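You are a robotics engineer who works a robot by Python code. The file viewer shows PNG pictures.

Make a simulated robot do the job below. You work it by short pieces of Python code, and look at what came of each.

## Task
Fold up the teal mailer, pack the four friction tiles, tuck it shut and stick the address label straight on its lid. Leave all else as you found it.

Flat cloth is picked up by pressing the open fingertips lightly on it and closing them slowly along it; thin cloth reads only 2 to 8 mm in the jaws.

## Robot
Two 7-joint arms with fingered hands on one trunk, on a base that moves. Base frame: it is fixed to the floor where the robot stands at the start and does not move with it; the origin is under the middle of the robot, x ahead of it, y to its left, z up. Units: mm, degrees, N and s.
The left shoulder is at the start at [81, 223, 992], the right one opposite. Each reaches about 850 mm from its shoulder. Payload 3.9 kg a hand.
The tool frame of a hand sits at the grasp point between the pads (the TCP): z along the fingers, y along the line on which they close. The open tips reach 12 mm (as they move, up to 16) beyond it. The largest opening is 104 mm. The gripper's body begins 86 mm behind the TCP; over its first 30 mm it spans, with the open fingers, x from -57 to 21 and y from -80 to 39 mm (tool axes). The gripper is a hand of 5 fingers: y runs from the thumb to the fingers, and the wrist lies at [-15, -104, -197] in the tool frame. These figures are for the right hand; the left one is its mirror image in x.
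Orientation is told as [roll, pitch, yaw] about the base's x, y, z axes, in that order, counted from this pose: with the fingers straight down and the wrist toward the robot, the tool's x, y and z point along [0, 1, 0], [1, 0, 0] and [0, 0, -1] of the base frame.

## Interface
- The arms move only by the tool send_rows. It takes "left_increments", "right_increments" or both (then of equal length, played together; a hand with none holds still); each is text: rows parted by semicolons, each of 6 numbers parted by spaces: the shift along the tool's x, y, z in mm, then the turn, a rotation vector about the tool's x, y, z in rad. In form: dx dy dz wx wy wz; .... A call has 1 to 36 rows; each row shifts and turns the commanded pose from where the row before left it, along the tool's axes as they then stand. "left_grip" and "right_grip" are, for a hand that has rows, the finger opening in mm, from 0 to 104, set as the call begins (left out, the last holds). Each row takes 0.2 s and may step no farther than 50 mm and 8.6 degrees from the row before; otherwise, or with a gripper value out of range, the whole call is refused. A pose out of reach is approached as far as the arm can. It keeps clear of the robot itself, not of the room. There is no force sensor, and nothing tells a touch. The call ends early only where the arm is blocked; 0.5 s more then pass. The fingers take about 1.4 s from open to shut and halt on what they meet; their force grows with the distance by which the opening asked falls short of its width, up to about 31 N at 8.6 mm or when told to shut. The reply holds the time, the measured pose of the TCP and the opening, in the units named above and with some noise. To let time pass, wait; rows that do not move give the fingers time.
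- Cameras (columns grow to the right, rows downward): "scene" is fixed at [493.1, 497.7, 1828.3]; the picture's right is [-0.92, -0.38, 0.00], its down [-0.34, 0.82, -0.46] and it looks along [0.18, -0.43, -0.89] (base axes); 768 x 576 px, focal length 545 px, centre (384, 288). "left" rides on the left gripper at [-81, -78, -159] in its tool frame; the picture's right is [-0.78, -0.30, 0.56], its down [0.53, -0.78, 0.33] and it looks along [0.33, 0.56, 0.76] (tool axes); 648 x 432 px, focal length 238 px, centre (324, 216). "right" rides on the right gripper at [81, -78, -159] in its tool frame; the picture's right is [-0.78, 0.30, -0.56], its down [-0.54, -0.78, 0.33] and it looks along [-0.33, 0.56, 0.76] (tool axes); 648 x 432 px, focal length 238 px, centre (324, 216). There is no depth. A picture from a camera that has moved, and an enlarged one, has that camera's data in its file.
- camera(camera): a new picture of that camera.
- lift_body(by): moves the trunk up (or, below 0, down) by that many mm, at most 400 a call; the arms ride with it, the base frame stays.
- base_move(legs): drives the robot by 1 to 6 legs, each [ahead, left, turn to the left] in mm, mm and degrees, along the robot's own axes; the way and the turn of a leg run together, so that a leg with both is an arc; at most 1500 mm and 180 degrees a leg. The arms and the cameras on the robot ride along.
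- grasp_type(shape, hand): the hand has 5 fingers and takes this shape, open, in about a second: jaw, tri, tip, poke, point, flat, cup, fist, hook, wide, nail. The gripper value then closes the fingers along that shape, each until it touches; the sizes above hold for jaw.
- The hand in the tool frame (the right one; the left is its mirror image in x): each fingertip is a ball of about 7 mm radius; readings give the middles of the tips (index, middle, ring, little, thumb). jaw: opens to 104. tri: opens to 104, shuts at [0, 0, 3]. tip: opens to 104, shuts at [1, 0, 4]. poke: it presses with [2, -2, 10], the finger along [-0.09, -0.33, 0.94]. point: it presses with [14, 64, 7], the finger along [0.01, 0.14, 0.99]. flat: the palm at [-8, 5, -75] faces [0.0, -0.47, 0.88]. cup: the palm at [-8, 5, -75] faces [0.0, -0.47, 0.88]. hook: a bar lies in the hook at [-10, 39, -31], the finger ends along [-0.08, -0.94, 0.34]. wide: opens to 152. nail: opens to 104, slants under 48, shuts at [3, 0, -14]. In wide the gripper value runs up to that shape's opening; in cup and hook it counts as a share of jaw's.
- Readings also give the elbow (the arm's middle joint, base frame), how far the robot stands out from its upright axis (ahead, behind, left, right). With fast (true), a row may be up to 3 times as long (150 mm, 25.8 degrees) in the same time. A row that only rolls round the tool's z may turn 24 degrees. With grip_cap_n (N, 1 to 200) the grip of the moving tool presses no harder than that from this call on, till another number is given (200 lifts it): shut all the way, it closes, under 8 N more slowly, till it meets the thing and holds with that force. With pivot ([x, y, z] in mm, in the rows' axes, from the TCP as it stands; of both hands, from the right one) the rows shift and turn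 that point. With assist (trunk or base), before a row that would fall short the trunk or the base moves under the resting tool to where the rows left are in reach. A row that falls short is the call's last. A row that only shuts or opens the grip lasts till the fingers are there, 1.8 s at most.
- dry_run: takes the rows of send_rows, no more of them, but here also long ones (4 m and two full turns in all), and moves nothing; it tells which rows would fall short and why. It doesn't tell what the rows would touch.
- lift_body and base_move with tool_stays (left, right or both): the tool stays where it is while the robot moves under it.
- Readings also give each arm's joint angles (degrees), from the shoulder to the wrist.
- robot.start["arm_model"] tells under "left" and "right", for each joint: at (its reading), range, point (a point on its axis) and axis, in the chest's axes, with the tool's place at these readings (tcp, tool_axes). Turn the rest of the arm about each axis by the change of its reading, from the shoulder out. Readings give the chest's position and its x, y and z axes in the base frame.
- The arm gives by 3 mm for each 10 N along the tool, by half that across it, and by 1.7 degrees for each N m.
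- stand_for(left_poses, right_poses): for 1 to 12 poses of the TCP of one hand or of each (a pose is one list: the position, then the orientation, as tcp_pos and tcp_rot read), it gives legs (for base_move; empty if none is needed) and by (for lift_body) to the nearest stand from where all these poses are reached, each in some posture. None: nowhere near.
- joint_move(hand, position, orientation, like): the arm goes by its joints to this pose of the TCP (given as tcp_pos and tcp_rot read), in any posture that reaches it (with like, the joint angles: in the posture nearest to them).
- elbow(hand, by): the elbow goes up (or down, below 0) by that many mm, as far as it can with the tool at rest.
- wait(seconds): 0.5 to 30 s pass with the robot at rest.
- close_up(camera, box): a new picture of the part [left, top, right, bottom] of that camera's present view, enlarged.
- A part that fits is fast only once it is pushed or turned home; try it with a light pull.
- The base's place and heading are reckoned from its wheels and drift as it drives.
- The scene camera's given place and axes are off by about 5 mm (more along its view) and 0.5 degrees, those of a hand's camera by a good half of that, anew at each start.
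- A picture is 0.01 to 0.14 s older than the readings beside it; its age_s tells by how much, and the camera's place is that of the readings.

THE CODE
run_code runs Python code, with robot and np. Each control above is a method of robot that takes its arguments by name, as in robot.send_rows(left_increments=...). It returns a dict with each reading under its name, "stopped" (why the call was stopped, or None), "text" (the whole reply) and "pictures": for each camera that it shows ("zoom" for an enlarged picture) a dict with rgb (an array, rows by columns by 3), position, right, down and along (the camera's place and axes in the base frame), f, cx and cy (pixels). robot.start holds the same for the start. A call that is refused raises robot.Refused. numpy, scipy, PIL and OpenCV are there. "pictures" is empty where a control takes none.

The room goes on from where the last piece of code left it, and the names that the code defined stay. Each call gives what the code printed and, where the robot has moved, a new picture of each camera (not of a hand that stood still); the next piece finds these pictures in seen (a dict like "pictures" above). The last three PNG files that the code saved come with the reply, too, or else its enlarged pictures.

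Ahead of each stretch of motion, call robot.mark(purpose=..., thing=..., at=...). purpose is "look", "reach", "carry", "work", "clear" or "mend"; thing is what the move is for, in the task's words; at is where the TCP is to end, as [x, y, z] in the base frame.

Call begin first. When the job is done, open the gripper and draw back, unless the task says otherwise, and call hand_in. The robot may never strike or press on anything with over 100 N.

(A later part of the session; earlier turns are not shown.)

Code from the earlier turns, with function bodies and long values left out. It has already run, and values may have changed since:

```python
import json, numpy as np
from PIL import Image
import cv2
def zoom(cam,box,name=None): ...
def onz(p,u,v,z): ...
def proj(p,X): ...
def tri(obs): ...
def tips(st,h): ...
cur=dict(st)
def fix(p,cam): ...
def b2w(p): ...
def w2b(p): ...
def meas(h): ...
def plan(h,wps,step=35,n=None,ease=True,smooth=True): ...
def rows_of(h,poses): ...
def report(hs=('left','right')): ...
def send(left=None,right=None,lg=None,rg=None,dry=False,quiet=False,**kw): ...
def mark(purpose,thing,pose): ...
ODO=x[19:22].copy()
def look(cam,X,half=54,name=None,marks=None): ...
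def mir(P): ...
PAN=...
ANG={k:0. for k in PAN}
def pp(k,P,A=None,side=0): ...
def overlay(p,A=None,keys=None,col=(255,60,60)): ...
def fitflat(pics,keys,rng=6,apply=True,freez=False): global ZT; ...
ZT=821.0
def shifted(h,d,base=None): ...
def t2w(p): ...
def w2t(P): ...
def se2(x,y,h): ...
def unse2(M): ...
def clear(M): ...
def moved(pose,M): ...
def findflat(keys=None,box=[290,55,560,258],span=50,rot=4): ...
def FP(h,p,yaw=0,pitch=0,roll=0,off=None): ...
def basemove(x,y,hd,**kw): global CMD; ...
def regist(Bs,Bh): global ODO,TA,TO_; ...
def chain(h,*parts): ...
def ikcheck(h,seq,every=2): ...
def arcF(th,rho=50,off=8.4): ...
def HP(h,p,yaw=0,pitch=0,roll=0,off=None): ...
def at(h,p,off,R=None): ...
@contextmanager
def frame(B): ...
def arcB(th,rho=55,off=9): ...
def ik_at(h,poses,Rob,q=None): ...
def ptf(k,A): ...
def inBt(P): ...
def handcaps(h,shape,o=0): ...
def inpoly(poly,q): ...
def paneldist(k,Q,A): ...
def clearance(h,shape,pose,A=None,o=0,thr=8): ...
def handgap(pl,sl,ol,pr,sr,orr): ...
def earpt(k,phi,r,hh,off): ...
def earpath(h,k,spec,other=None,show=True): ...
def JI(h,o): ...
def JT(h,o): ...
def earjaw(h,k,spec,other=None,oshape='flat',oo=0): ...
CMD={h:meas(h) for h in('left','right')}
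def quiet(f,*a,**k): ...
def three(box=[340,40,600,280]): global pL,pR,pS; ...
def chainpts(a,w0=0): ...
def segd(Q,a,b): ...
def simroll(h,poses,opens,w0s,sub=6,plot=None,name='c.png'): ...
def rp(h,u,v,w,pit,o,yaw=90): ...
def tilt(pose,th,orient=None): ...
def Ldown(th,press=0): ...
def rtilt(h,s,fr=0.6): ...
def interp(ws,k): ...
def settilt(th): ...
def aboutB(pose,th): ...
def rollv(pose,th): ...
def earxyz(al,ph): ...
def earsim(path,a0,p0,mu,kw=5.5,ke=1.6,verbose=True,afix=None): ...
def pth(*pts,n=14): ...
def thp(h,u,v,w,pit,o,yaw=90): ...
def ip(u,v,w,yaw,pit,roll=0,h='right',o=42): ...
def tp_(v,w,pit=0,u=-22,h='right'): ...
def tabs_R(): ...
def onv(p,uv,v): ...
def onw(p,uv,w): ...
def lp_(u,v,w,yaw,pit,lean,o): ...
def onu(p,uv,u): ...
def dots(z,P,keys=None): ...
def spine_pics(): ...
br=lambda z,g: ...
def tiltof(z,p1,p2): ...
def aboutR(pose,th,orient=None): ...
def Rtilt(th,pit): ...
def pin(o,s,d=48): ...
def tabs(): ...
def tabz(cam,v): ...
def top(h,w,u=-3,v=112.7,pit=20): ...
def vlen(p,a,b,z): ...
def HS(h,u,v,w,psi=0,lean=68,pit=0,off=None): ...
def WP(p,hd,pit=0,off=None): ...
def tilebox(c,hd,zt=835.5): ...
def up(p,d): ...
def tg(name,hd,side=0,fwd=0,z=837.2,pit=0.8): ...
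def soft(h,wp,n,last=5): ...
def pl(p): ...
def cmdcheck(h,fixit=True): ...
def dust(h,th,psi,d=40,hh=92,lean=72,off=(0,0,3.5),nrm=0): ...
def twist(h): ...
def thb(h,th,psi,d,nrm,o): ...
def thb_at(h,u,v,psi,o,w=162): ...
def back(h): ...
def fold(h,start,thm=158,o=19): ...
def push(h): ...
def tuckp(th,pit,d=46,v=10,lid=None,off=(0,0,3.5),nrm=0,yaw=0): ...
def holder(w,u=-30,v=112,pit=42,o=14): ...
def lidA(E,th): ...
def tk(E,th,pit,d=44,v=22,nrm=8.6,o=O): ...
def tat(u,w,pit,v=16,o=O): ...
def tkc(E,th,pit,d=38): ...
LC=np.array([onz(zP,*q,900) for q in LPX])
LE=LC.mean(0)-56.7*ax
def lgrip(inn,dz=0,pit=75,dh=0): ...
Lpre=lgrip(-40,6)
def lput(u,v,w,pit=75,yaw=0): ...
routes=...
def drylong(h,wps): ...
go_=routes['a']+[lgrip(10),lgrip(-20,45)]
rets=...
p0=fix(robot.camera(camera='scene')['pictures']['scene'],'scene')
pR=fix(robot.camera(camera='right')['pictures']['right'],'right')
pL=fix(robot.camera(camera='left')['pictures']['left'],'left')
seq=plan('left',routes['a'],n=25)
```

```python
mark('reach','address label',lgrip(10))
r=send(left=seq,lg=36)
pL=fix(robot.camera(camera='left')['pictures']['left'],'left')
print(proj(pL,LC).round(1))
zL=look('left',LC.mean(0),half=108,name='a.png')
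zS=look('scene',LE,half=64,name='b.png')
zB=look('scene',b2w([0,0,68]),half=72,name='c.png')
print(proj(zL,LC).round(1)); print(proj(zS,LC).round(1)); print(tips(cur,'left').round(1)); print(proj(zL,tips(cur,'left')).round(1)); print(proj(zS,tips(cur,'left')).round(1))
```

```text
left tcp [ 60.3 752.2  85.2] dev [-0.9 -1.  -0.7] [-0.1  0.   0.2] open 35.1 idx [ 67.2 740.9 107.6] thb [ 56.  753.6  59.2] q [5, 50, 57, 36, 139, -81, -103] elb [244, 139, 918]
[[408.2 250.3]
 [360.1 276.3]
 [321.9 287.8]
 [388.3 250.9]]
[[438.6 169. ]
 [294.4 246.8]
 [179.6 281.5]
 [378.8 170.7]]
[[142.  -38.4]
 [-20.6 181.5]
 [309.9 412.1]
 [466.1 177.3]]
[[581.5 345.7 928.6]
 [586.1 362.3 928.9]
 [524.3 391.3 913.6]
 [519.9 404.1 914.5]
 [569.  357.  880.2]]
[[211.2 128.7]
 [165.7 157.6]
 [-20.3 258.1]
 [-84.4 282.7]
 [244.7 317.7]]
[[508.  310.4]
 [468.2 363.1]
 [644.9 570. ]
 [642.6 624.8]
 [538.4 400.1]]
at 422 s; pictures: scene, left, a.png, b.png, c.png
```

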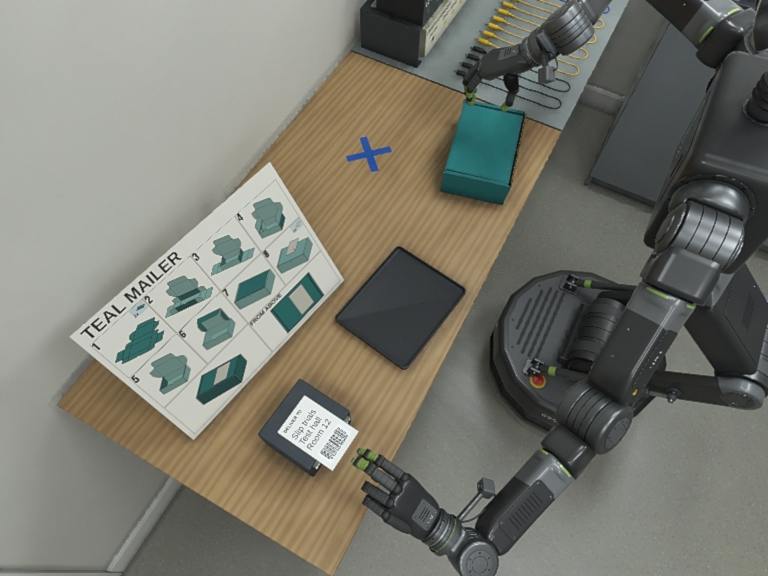

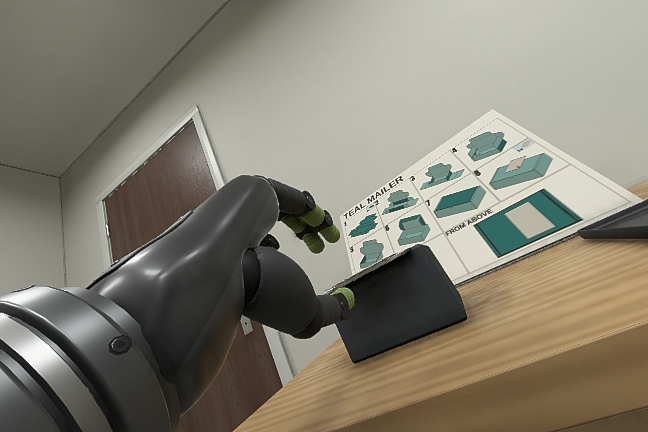

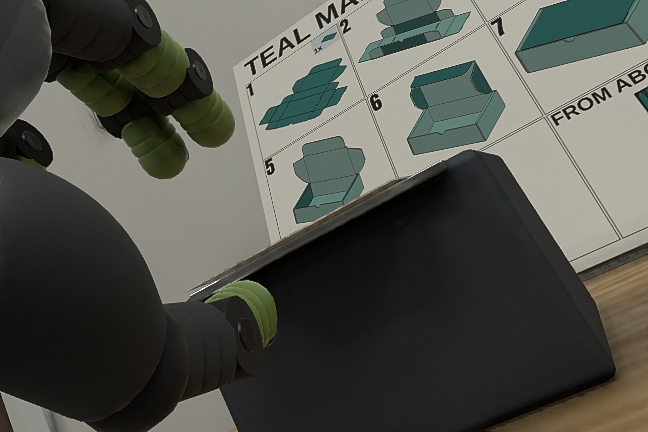

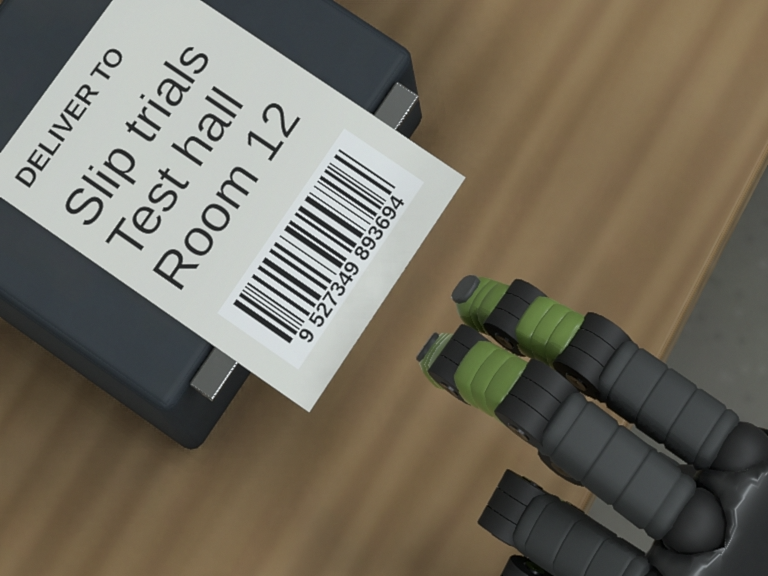

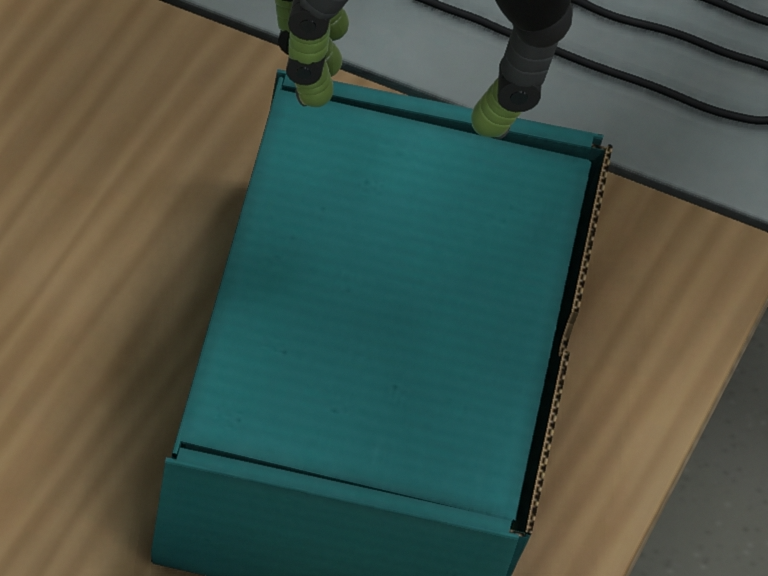

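```python
zA=fix(zoom('left',[310,232,418,304],'a.png'),'left')
zS2=fix(zoom('scene',[325,420,405,480],'b.png'),'scene')
print(proj(zA,LC).round(1)); print(proj(zS2,tips(cur,'left')).round(1)); print(proj(zS2,LC).round(1)); print(zA['position'],ODO)
```

```text
[[589.2 109.9]
 [300.8 265.6]
 [ 71.2 334.9]
 [469.6 113.3]]
[[390.4 323.9]
 [326.7 408.3]
 [609.4 739.2]
 [605.8 826.9]
 [439.  467.4]]
[[-195.2 -234.3]
 [-455.3  117.6]
 [  73.4  486.5]
 [ 323.3  110.8]]
[391.12976065 311.89823461 878.12709509] [-2.52354712  3.47103658 -0.39562012]
at 422 s; pictures: a.png, b.png
```

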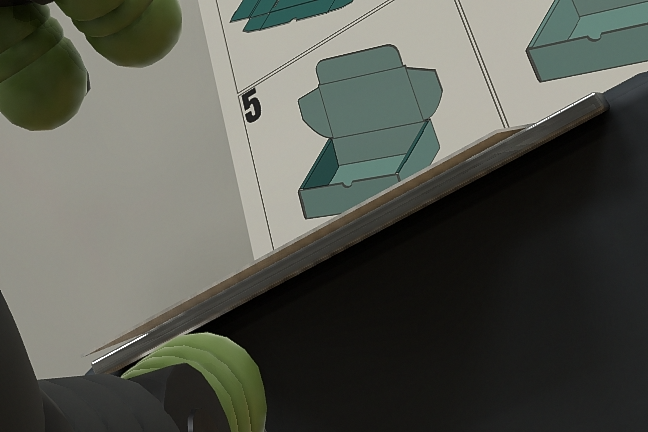

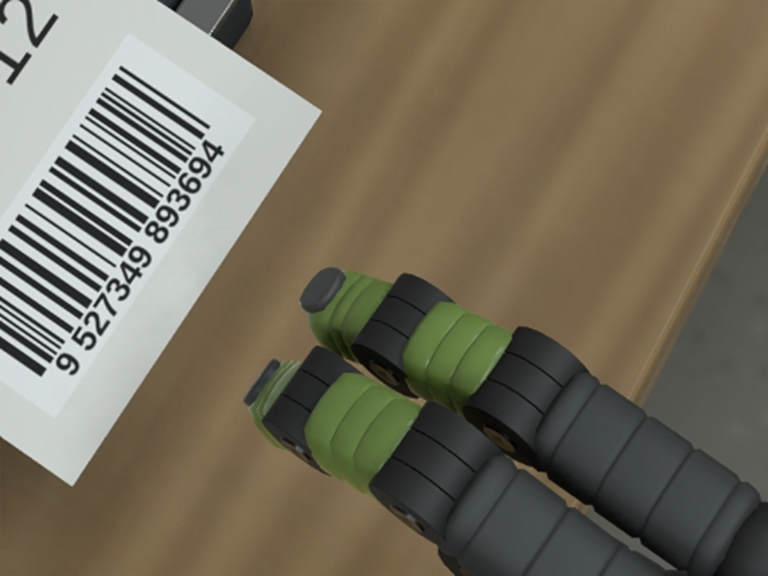

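```python
o=np.array([43,10])
A1,e1=tri([(zA,503,129),(zS2,*(np.array([322,111])+o))]); A2,e2=tri([(zA,85,355),(zS2,*(np.array([73,486])+o))])
print(A1,e1,A2,e2,np.linalg.norm(A1-A2),(A1+A2)/2, np.degrees(np.arctan2(*(A2-A1)[[1,0]]))-90)
for z in (895,900,903): 
    print(z,[onz(zS2,*(np.array(q)+o),z).round(1) for q in ((322,111),(73,486))])
# bar ends
print(tri([(zA,597,94),(zS,*(np.array([419,97])+o*0.625))]),tri([(zA,92,364),(zS,*(np.array([212,399])+o*0.625))]))
print(CMD['left'][0],meas('left')[0])
```

```text
[602.2 309.2 895.2] [0.4 0.4] [617.4 383.4 895.6] [0.5 0.5] 75.74193026323 [609.8 346.3 895.4] -11.576974567107683
895 [array([602.2, 309.6, 895. ]), array([617.3, 383.8, 895. ])]
900 [array([601.6, 310.6, 900. ]), array([616.7, 384.4, 900. ])]
903 [array([601.3, 311.2, 903. ]), array([616.3, 384.8, 903. ])]
(array([623.2, 293.6, 895.1]), array([0., 0.])) (array([643.4, 390.6, 895.7]), array([0.1, 0.1]))
[574.13037835 357.33158268 906.90571433] [573.4 356.2 906.2]
at 422 s; pictures: none, as the robot has not moved
```

```python
LE=(A1+A2)/2+[0.6,1.0,0.7]; LHD=-11.6; ax=np.array([np.cos(np.radians(LHD)),np.sin(np.radians(LHD)),0])
G=lgrip(11,0.5)
s=plan('left',[lgrip(-12,1.5),G],n=5)
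send(left=s,dry=True); ikcheck('left',s,2)
```

```text
every row is in reach
left fingertips at the last pose, as now bent (base frame): [[625.0, 334.0, 921.0], [629.0, 352.0, 921.0], [568.0, 381.0, 905.0], [564.0, 393.0, 906.0], [613.0, 346.0, 872.0]]
0 [17, 47, 72, 34, 114, -87, -99] 0 0 [279, 130, 912]
2 [23, 47, 74, 32, 107, -88, -101] 0 0 [298, 127, 916]
4 [27, 48, 74, 29, 103, -88, -103] 0 0 [311, 127, 923]
at 422 s; pictures: scene
```

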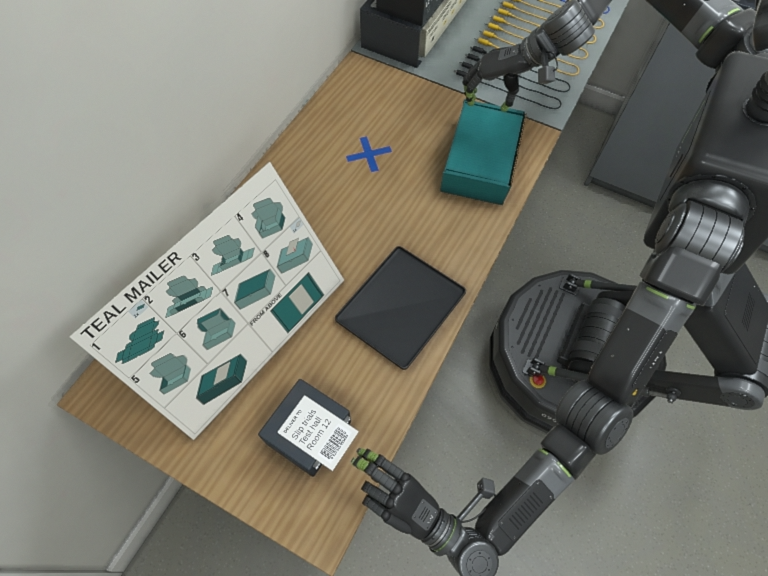

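```python
mark('reach','address label',G)
send(left=s,lg=22)
send(left=[G],lg=0,grip_cap_n=15)
print(tips(cur,'left').round(1),cur['left_fingertips'])
zA=fix(zoom('left',[290,200,452,308],'a.png'),'left')
zS=look('scene',LC.mean(0),half=56,name='b.png')
```

```text
left tcp [102.2 734.8  76.8] dev [-1.1 -2.1  0.3] [-0.   0.   0.3] open 22.1 idx [108.4 724.1  92.5] thb [100.2 734.9  58.6] q [15, 50, 51, 31, 136, -80, -106] elb [276, 136, 924]
left tcp [102.9 735.9  76.8] dev [-0.4 -0.9  0.3] [-0.  -0.1  0.1] open 0.3 idx [104.9 726.3  79.4] thb [104.3 735.   70.3] q [15, 50, 51, 31, 136, -80, -106] elb [276, 136, 924]
[[620.7 335.5 900.4]
 [624.6 354.3 900.7]
 [564.9 381.9 906.2]
 [560.3 393.3 906.8]
 [619.1 344.1 891.3]] [[-8.5, 3.8, 4.0], [10.7, 4.1, 4.1], [25.8, -7.1, -59.2], [36.1, -8.2, -65.9], [-0.4, -5.9, 3.2]]
at 425 s; pictures: scene, left, a.png, b.png
```

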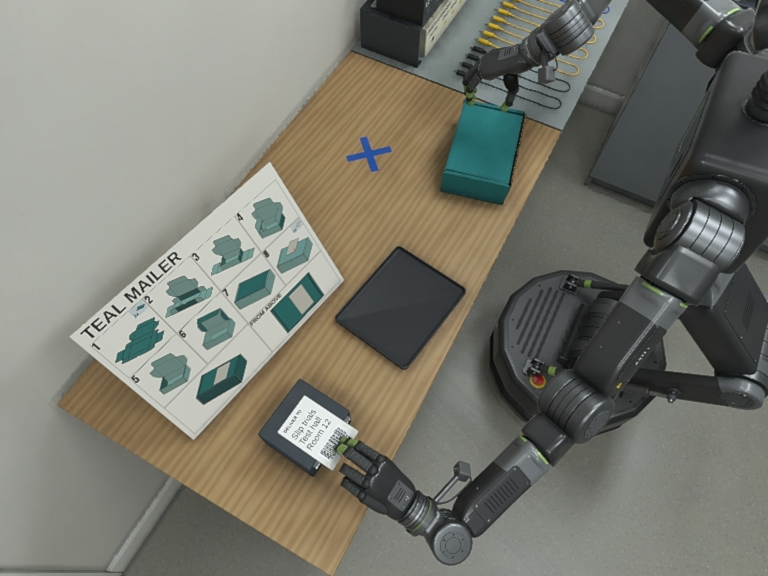

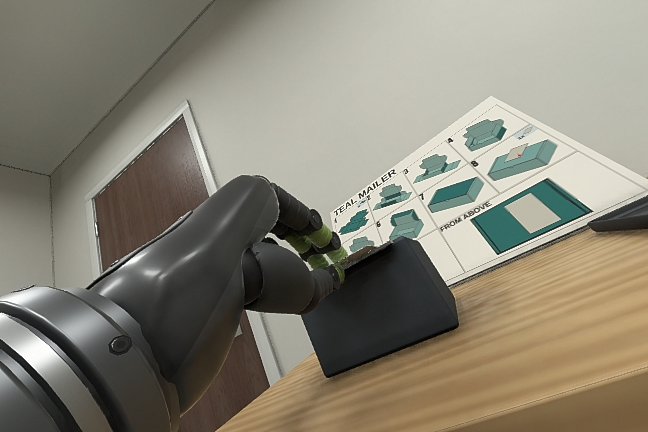

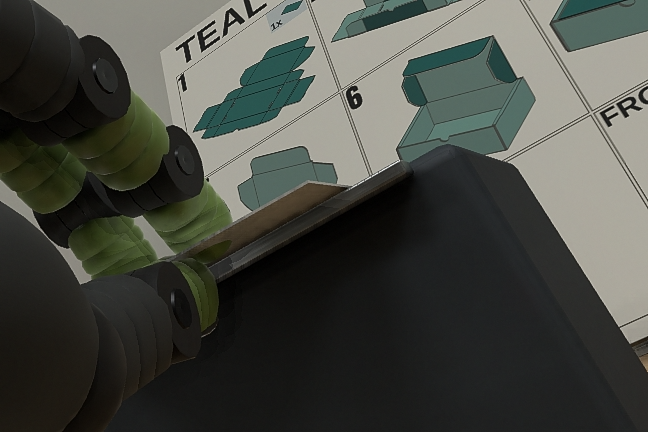

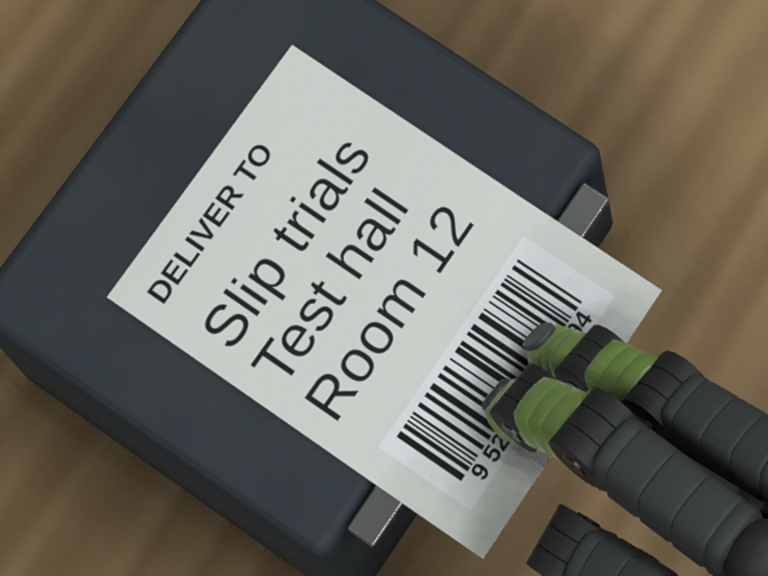

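```python
Lup=lgrip(-15,50)
s=plan('left',[lgrip(9,14),Lup],n=7)
mark('carry','address label',lput(-47,-20,96))
send(left=s)
print(tips(cur,'left').round(1),cur['left_fingertips'])
zA=fix(zoom('left',[290,200,452,308],'a.png'),'left')
zS=look('scene',LC.mean(0)+[-25,5,40],half=64,name='b.png')
```

```text
left tcp [ 77.3 744.6 126.4] dev [-1.2 -0.3  0.4] [-0.   0.1  0.1] open 0.3 idx [ 79.3 735.1 129. ] thb [ 79.1 745.1 118.1] q [4, 50, 56, 46, 139, -73, -97] elb [241, 139, 919]
[[594.3 341.3 950. ]
 [598.8 361.5 949.2]
 [534.1 387.5 960.3]
 [530.2 401.2 960.8]
 [592.9 351.3 939.1]] [[-8.5, 3.8, 4.0], [12.2, 3.1, 4.6], [24.8, -4.0, -64.5], [37.4, -5.2, -71.0], [1.0, -7.6, 3.6]]
at 427 s; pictures: scene, left, a.png, b.png
```

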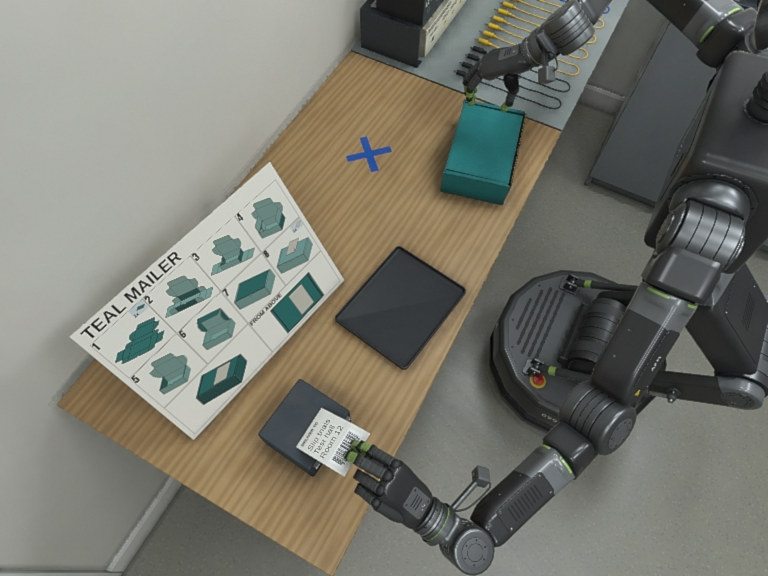

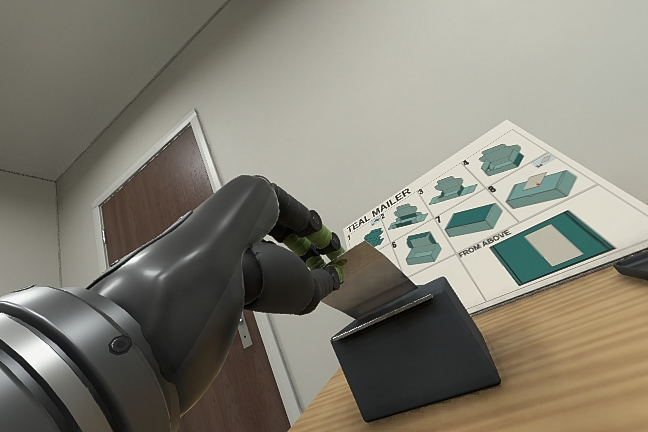

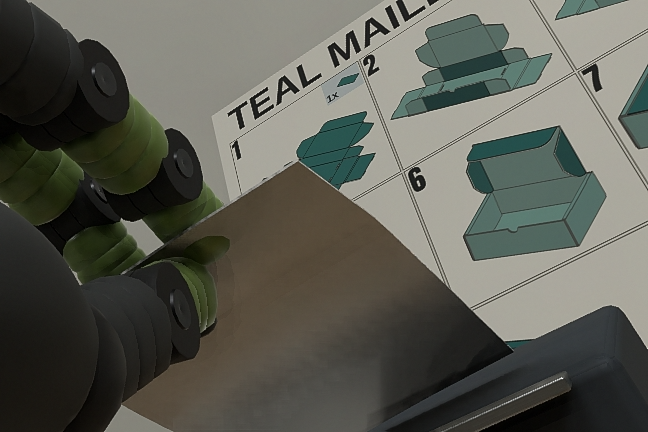

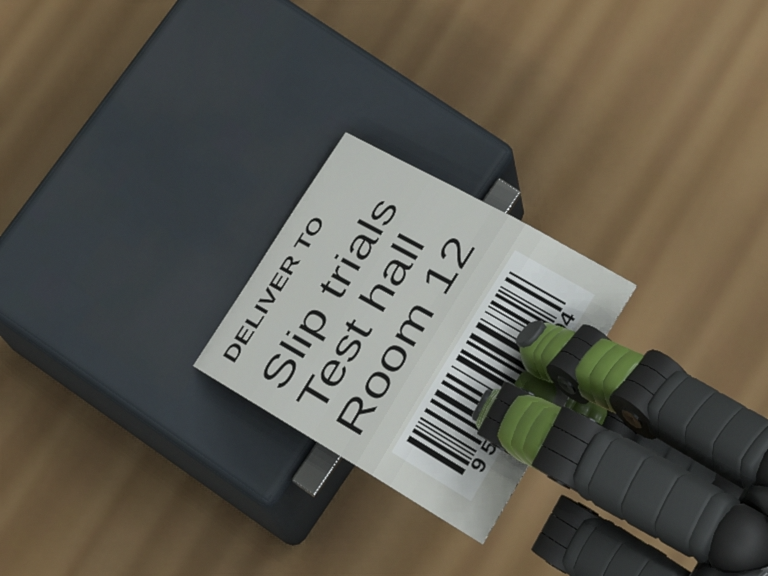

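```python
oS=np.array([43,10])*zS['f']/zS2['f']
N1=tri([(zA,300,161),(zS,*(np.array([636,286])+oS))]); print(N1)
K1=tri([(zA,380,222),(zS,*(np.array([524,221])+oS))]); print(K1)
for z in (895,900,905,915):
    F1,F2=[onz(zS,*(np.array(q)+oS),z) for q in ((345,132),(194,366))]
    print(z,F1.round(1),F2.round(1),np.linalg.norm(F1-F2).round(1),np.linalg.norm(F1-K1[0]).round(1),np.linalg.norm(K1[0]-N1[0]).round(1),np.degrees(np.arctan2(*(F2-F1)[[1,0]]))-90, proj(zA,F1).round())
for z in (935,940,945,950):
    N2=onz(zS,*(np.array([483,543])+oS),z); print(z,N2.round(1),np.linalg.norm(N2-N1[0]).round(1),np.degrees(np.arctan2(*(N2-N1[0])[[1,0]]))-90,proj(zA,N2).round())
zC=fix(zoom('left',[300,230,462,338],'c.png'),'left')
```

```text
(array([577.7, 316.8, 950.2]), array([0.1, 0.1]))
(array([613.6, 310. , 937.7]), array([0.5, 0.5]))
895 [677.1 295.9 895. ] [688.9 371.5 895. ] 76.5 77.8 38.6 -8.903249741311583 [534. 364.]
900 [676.1 297.  900. ] [687.9 372.1 900. ] 76.0 74.1 38.6 -8.903249741311612 [519. 348.]
905 [675.1 298.1 905. ] [686.8 372.8 905. ] 75.6 70.7 38.6 -8.903249741311626 [505. 331.]
915 [673.2 300.2 915. ] [684.8 374.1 915. ] 74.8 64.5 38.6 -8.903249741311583 [476. 299.]
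935 [591.3 389.8 935. ] 75.8 -10.563487733144825 [ 21. 415.]
940 [590.8 390.4 940. ] 75.5 -10.079995847573443 [  8. 393.]
945 [590.3 391.  945. ] 75.4 -9.60275232617964 [ -5. 370.]
950 [589.7 391.6 950. ] 75.8 -9.131701770276052 [-18. 348.]
at 427 s; pictures: c.png
```

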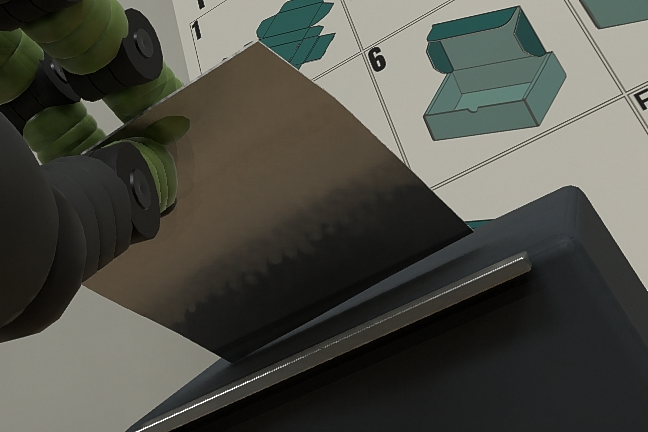

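```python
F1=tri([(zC,472,233),(zS,*(np.array([345,132])+oS))]); F2=tri([(zC,232,363),(zS,*(np.array([194,366])+oS))]); print(F1,F2)
K2=tri([(zC,168,326),(zS,*(np.array([358,466])+oS))]); print(K2)
P,R=meas('left')
N2=onz(zS,*(np.array([483,543])+oS),947)
LT={k:R.T@(v-P) for k,v in dict(N1=N1[0],N2=N2,K1=K1[0],K2=K2[0],F1=F1[0],F2=F2[0]).items()}
for k,v in LT.items(): print(k,v.round(1))
print([ (w2b(p[0]).round(),) for p in rets['2']])
```

```text
(array([676.1, 298.1, 899.8]), array([1.1, 1.1])) (array([688.5, 372.2, 896.1]), array([0.6, 0.6]))
(array([634.5, 375.8, 912.4]), array([5.7, 5.7]))
N1 [-35.8   1.   -7. ]
N2 [39.6 -2.7 -8.8]
K1 [-35.3  -1.6  31.5]
K2 [ 33.4 -24.   45.2]
F1 [-34.5 -21.6 102.8]
F2 [ 40.6 -25.8 101.3]
[(array([ 70., 520., 190.]),), (array([ 90., 300., 190.]),), (array([ 10.,  90., 160.]),), (array([-50., -20., 126.]),), (array([-50., -20.,  97.]),)]
at 427 s; pictures: none, as the robot has not moved
```

```python
pS=look('scene',b2w([0,0,50]),half=84); pR=fix(robot.camera(camera='right')['pictures']['right'],'right')
print(ANG); print({k:v[3].round(1).tolist() if hasattr(v[3],'round') else v[3] for k,v in PAN.items() if k in list(PAN)[:30]})
Image.fromarray(cv2.resize(overlay(pS),None,fx=1.5,fy=1.5,interpolation=cv2.INTER_CUBIC)).save('a.png')
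zR=fix(zoom('right',[40,150,376,374+40]),'right'); Image.fromarray(cv2.resize(zR['rgb'],None,fx=2,fy=2,interpolation=cv2.INTER_CUBIC)).save('b.png'); print(zR['rgb'].shape)
```

```text
{'base': 0.0, 'F': np.float64(85.31383055043342), 'B': np.float64(91.850929560822), 'lid': np.float64(88.149070439178), 'tuck': 90, 'eFL': 90, 'eBL': 90, 'oL': 90, 'sL': 92, 'iL': 88, 'dL': np.float64(89.20232128773647), 'eFR': 90, 'eBR': 90, 'oR': 90, 'sR': 92, 'iR': 88, 'dR': np.float64(86.71956191231244), 'tz': 0, 'tp': 0, 'tr': 0}
{'base': [(-71.3, 113), (71.3, 113), (71.3, -113), (-71.3, -113)], 'F': [(-71.3, 110), (-138.3, 110), (-138.3, 11), (-131, 8), (-127.5, 0), (-131, -8), (-138.3, -11), (-138.3, -110), (-71.3, -110)], 'B': [(71.3, 110), (139, 110), (139, -110), (71.3, -110)], 'lid': [(139, 102), (278.3, 102), (278.3, -102), (139, -102)], 'tuck': [(278.3, 97), (318, 97), (329, 94), (336, 87), (339.3, 76), (339.3, -76), (336, -87), (329, -94), (318, -97), (278.3, -97)], 'eFL': [(-73.8, 110), (-73.8, 173), (-77.5, 177), (-120.5, 177), (-133.5, 151.5), (-136.5, 110)], 'eBL': [(73.8, 110), (73.8, 173), (77.5, 177), (120.5, 177), (133.5, 151.5), (136.5, 110)], 'oL': [(-71.3, 113), (-73, 119), (-73, 180.3), (73, 180.3), (73, 119), (71.3, 113)], 'sL': [(-68.6, 180.3), (-68.6, 186.8), (68.6, 186.8), (68.6, 180.3)], 'iL': [(-68.5, 186.8), (-66, 251.6), (-52, 251.6), (-50, 254.5), (-26, 254.5), (-24, 251.6), (24, 251.6), (26, 254.5), (50, 254.5), (52, 251.6), (66, 251.6), (68.5, 186.8)], 'dL': [(141, 102), (143, 113), (151, 126), (170, 143), (198, 159.7), (251.5, 159.7), (271, 102)], 'eFR': [(-73.8, -110), (-73.8, -173), (-77.5, -177), (-120.5, -177), (-133.5, -151.5), (-136.5, -110)], 'eBR': [(73.8, -110), (73.8, -173), (77.5, -177), (120.5, -177), (133.5, -151.5), (136.5, -110)], 'oR':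 [(-71.3, -113), (-73, -119), (-73, -180.3), (73, -180.3), (73, -119), (71.3, -113)], 'sR': [(-68.6, -180.3), (-68.6, -186.8), (68.6, -186.8), (68.6, -180.3)], 'iR': [(-68.5, -186.8), (-66, -251.6), (-52, -251.6), (-50, -254.5), (-26, -254.5), (-24, -251.6), (24, -251.6), (26, -254.5), (50, -254.5), (52, -251.6), (66, -251.6), (68.5, -186.8)], 'dR': [(141, -102), (143, -113), (151, -126), (170, -143), (198, -159.7), (251.5, -159.7), (271, -102)]}
(432, 648, 3)
at 427 s; pictures: a.png, b.png
```

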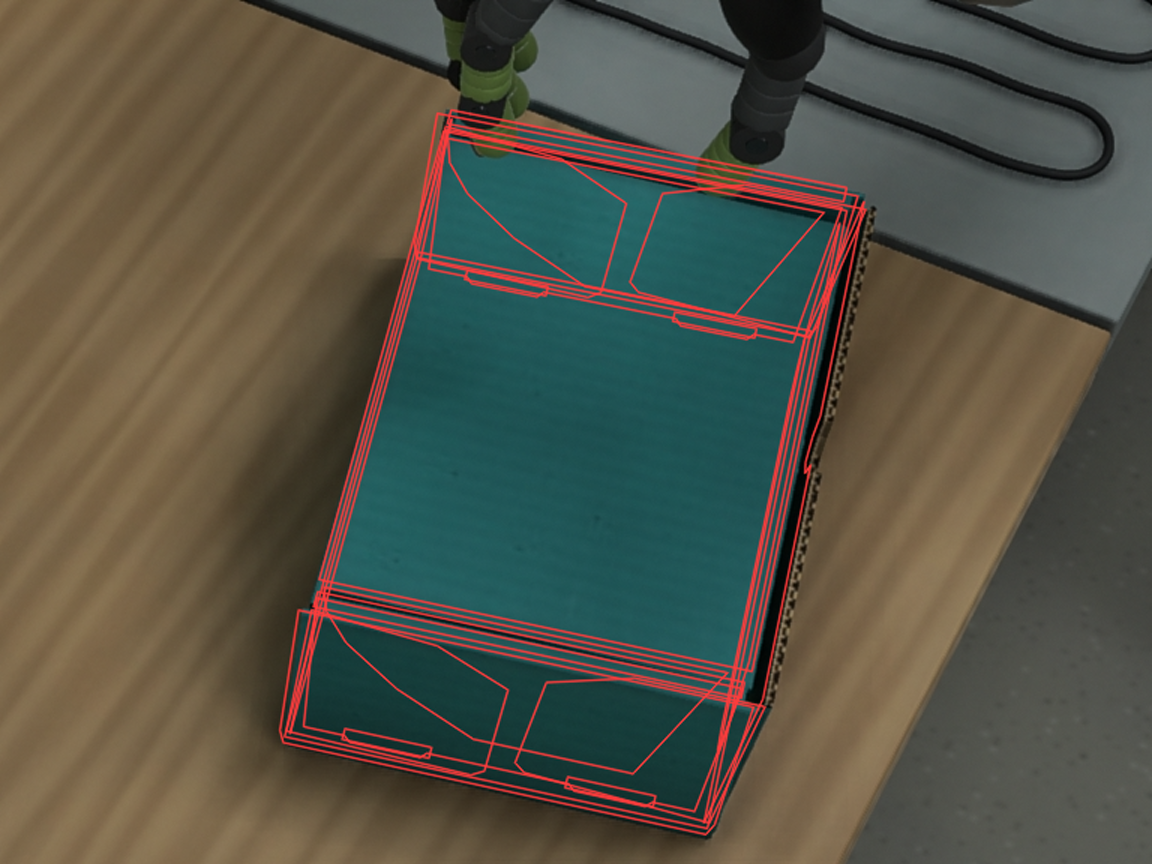

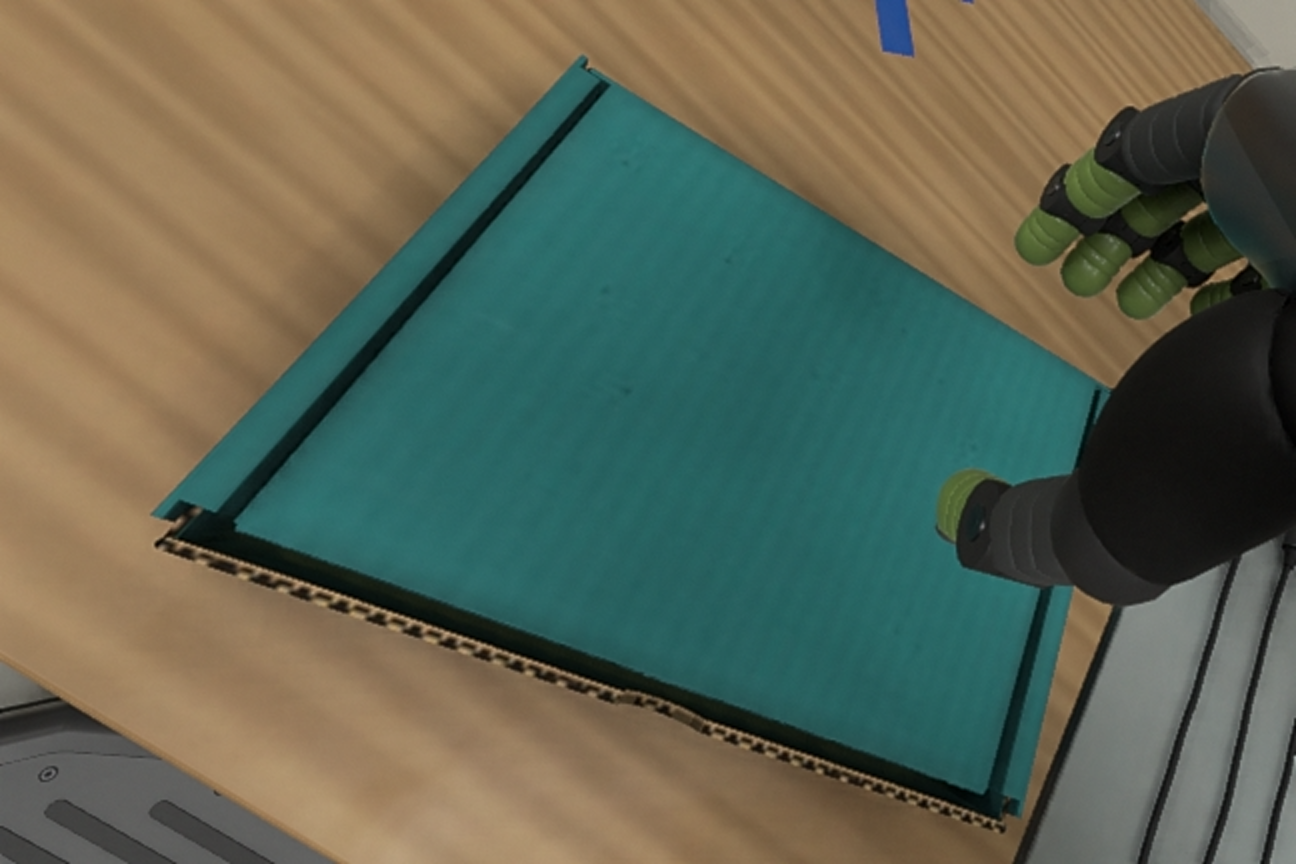

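```python
lidpx=np.array([(609,84),(236,530),(985,797),(1095,390)])/2
for w in (68,70,72):
    Q=np.array([w2b(onz(zR,*q,ZT+w)) for q in lidpx]); print(w,Q[:,:2].round(1).tolist(),Q.mean(0).round(1))
    print('  edges',np.degrees(np.arctan2(*(Q[0]-Q[1])[[1,0]])).round(2),np.degrees(np.arctan2(*(Q[3]-Q[2])[[1,0]])).round(2),np.degrees(np.arctan2(*(Q[0]-Q[3])[[1,0]])).round(2)-90,np.degrees(np.arctan2(*(Q[1]-Q[2])[[1,0]])).round(2)-90)
Image.fromarray(cv2.resize(pS['rgb'],None,fx=1.5,fy=1.5,interpolation=cv2.INTER_CUBIC)).save('a.png')
print(proj(pS,tips(cur,'right')).round(1)*1.5)
```

```text
68 [[68.3, 103.4], [-72.0, 100.5], [-71.9, -101.4], [66.4, -104.0]] [-2.3 -0.4 68. ]
  edges 1.2 -1.09 -0.519999999999996 0.04000000000000625
70 [[67.1, 103.1], [-72.0, 100.1], [-71.9, -100.0], [65.2, -102.6]] [-2.9  0.1 70. ]
  edges 1.2 -1.09 -0.519999999999996 0.04000000000000625
72 [[66.0, 102.7], [-72.0, 99.8], [-71.9, -98.7], [64.1, -101.3]] [-3.5  0.6 72. ]
  edges 1.2 -1.09 -0.519999999999996 0.04000000000000625
[[489.6  133.2 ]
 [498.3   96.  ]
 [505.35  48.6 ]
 [520.8  -15.9 ]
 [713.85 165.75]]
at 427 s; pictures: a.png
```

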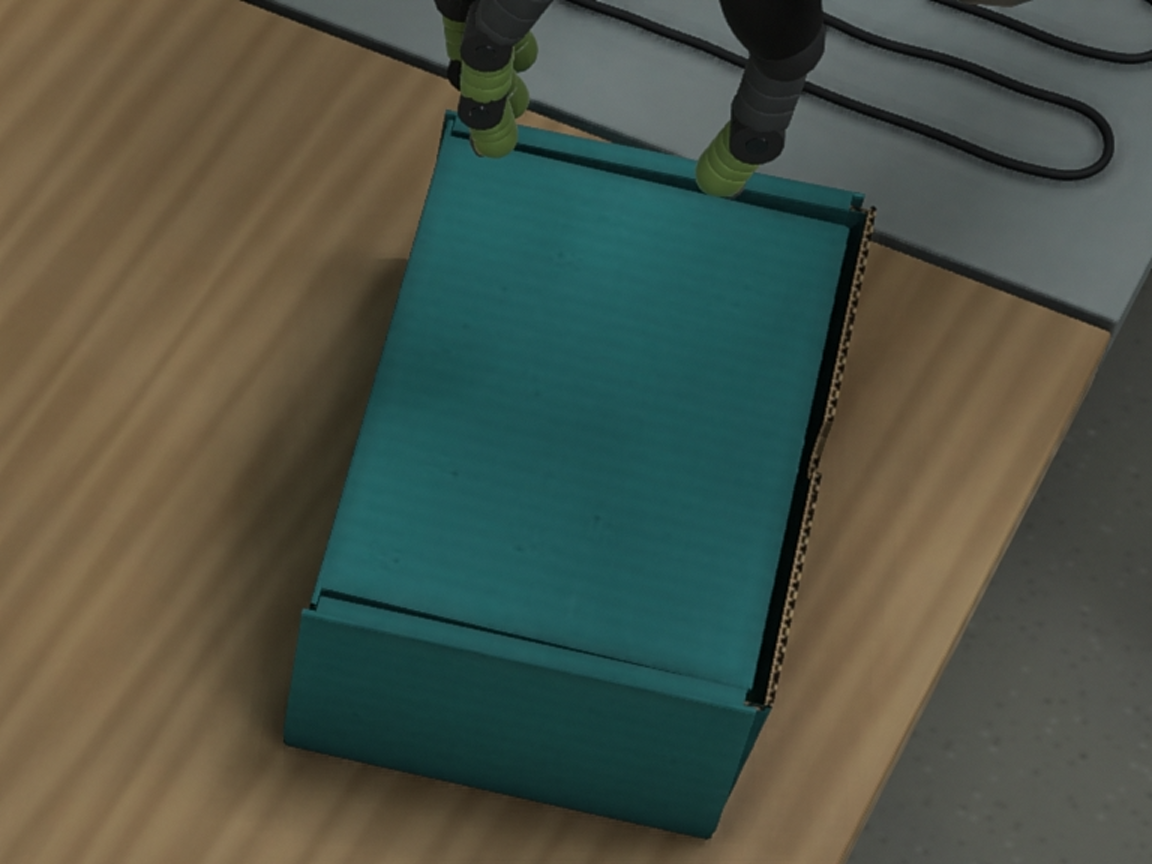

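```python
Lh=lput(-32,-23,158)
wl=[HP('left',[70,520,190],12,70),HP('left',[90,300,190],8,70),HP('left',[20,90,178],3,72),Lh]
sl=plan('left',wl,n=32)
def rp(u,v,w,yaw=90,pit=2,roll=0): return HP('right',[u,v,w],yaw,pit,roll,off=(0,0,3.7))
Rh=rp(30,-105,130)
sr=[CMD['right']]*8+plan('right',[Rh],n=18)
send(left=sl,right=sr,dry=True)
ikcheck('left',sl,4); ikcheck('right',sr[8:],4)
print([handgap(sl[i],'tri',0,sr[min(i,len(sr)-1)],'jaw',44) for i in range(20,32,2)])
print([handgap(lput(-45,-23,92),'tri',0,rp(u,-20,75),'jaw',40) for u in (30,10,0)])
for i in range(0,32,3): print(i,(sl[i][0]+sl[i][1]@np.array([3,-35,100])).round())
```

```text
every row is in reach
left fingertips at the last pose, as now bent (base frame): [[571.0, -433.0, 983.0], [569.0, -413.0, 982.0], [499.0, -408.0, 993.0], [492.0, -396.0, 994.0], [566.0, -424.0, 973.0]]
right fingertips at the last pose, as now bent (base frame): [[631.0, -465.0, 952.0], [648.0, -463.0, 952.0], [663.0, -461.0, 956.0], [679.0, -458.0, 968.0], [645.0, -534.0, 950.0]]
0 [14, 41, 70, 56, 115, -77, -86] 0 0 [272, 107, 886]
4 [12, 27, 70, 87, 105, -68, -70] 0 0 [263, 44, 836]
8 [8, 17, 63, 111, 93, -56, -57] 0 0 [241, -8, 809]
12 [2, 9, 46, 128, 75, -40, -45] 0 0 [209, -54, 794]
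16 [2, 1, 22, 136, 36, -30, -25] 0 0 [206, -106, 788]
20 [-2, -12, -1, 138, -6, -22, -8] 0 0 [177, -182, 796]
24 [1, -1, -33, 132, -75, -39, 51] 0 0 [195, -133, 789]
28 [11, -1, -54, 120, -91, -61, 61] 0 0 [247, -142, 792]
31 [17, -5, -65, 110, -96, -73, 65] 0 0 [278, -169, 801]
0 [103, 32, -88, 116, 62, -78, 71] 0 0 [425, -746, 1157]
4 [98, 39, -84, 114, 69, -67, 45] 0 0 [403, -777, 1133]
8 [92, 42, -78, 105, 87, -61, 6] 0 0 [389, -792, 1108]
12 [86, 40, -70, 93, 103, -70, -30] 0 0 [395, -783, 1083]
16 [84, 36, -67, 81, 110, -82, -54] 0 0 [411, -764, 1075]
17 [84, 35, -67, 79, 112, -85, -59] 0 0 [415, -759, 1074]
[(216, 'cam', 'idx'), (192, 'cam', 'idx'), (156, 'idx', 'idx'), (118, 'idx', 'idx'), (81, 'idx', 'idx'), (56, 'idx', 'idx')]
[(53, 'ring', 'idx'), (34, 'ring', 'idx'), (24, 'ring', 'idx')]
0 [679. 318. 895.]
3 [680. 261. 917.]
6 [684. 199. 936.]
9 [691. 128. 944.]
12 [708.  47. 944.]
15 [730. -38. 944.]
18 [ 734. -124.  944.]
21 [ 719. -204.  941.]
24 [ 698. -277.  936.]
27 [ 680. -339.  931.]
30 [ 659. -394.  923.]
at 427 s; pictures: scene
```

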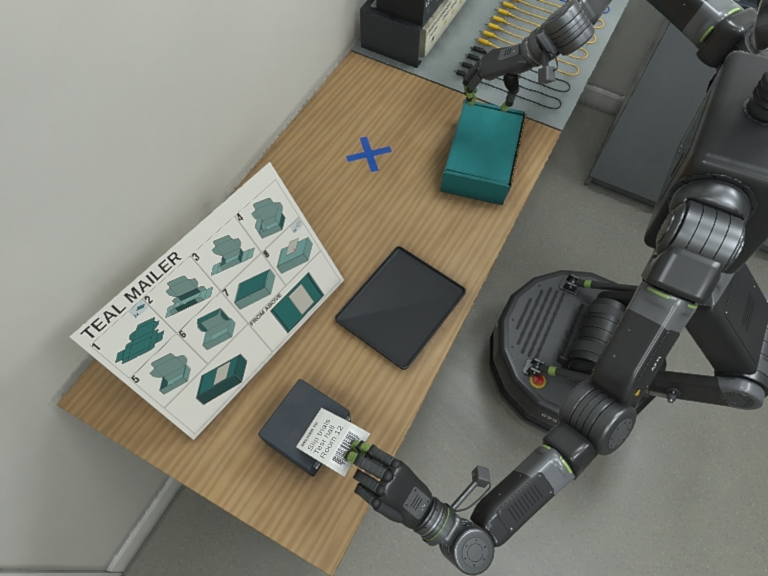

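```python
wl=[lgrip(-22,76,74,2),HP('left',[70,520,192],12,70),HP('left',[90,300,192],8,70),HP('left',[20,90,178],3,72),Lh]
sl=plan('left',wl,n=33)
print(np.round([w2b(s[0]) for s in sl[:5]]))
tail=[lput(-35,-23,125),lput(-45,-23,92),lput(-90,-23,100)]
print(drylong('left',sl[:32:2]+[sl[-1]]+tail))
print(drylong('left',sl[:32:2]+[sl[-1]]+tail+[HP('left',[-100,60,150],10,70),HP('left',[-80,200,190],15,55)]))
print(drylong('right',[Rh,rp(32,-20,100),rp(32,-20,72),rp(-5,-20,72),rp(-45,-20,72),rp(-45,-20,150)]))
send(left=sl,right=sr,dry=True)
```

```text
[[ 73. 747. 148.]
 [ 72. 745. 157.]
 [ 72. 738. 163.]
 [ 71. 724. 169.]
 [ 71. 705. 175.]]
every row is in reach
left hand would fall short: row 22 (row 22: the arm would meet the robot's body; short by 145.0 mm and 16.0 degrees; the last pose is in reach with the trunk moved by 150.0 mm; with assist the robot looks for a place from which the rows are in reach)
every row is in reach
every row is in reach
left fingertips at the last pose, as now bent (base frame): [[571.0, -433.0, 983.0], [569.0, -413.0, 982.0], [499.0, -408.0, 993.0], [492.0, -397.0, 994.0], [566.0, -424.0, 973.0]]
right fingertips at the last pose, as now bent (base frame): [[631.0, -465.0, 952.0], [648.0, -463.0, 952.0], [663.0, -461.0, 956.0], [679.0, -458.0, 968.0], [645.0, -534.0, 950.0]]
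at 427 s; pictures: scene
```

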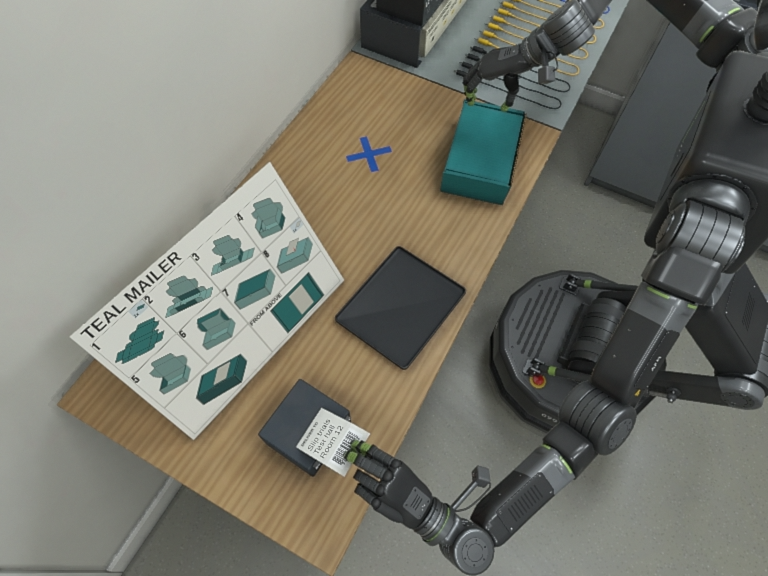

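```python
mark('carry','address label',Lh)
send(left=sl,right=sr,rg=40)
print(cur['left_fingertips'])
def views():
    global zS,zA,zR
    zS=look('scene',b2w([0,-20,85]),half=64,name='a.png')
    zA=fix(zoom('left',[280,200,496,344],'b.png'),'left')
    zR=look('right',b2w([0,-20,90]),half=108,name='c.png')
views()
```

```text
left tcp [-34.7 -23.1 158.8] dev [ 0.6 -0.1 -0.1] [ 0.3 -0.1 -0.2] open 0.3 idx [-29.1 -30.  161.9] thb [-33.4 -21.7 152.9] q [21, -2, -68, 111, 87, 78, -116] elb [302, -160, 802]
right tcp [  30.9 -106.6  134.3] dev [ 0.9 -1.5  0.6] [0.1 0.  0.2] open 39.9 idx [ 24.4 -79.8 131.4] thb [  30.3 -134.7  130.8] q [90, 36, -76, 79, 118, -80, -60] elb [416, -771, 1096]
[[-6.9, 4.5, 4.7], [9.1, 2.9, 4.4], [24.8, -4.0, -64.5], [37.4, -5.2, -71.0], [1.4, -5.4, 2.8]]
at 435 s; pictures: scene, right, left, a.png, b.png, c.png
```

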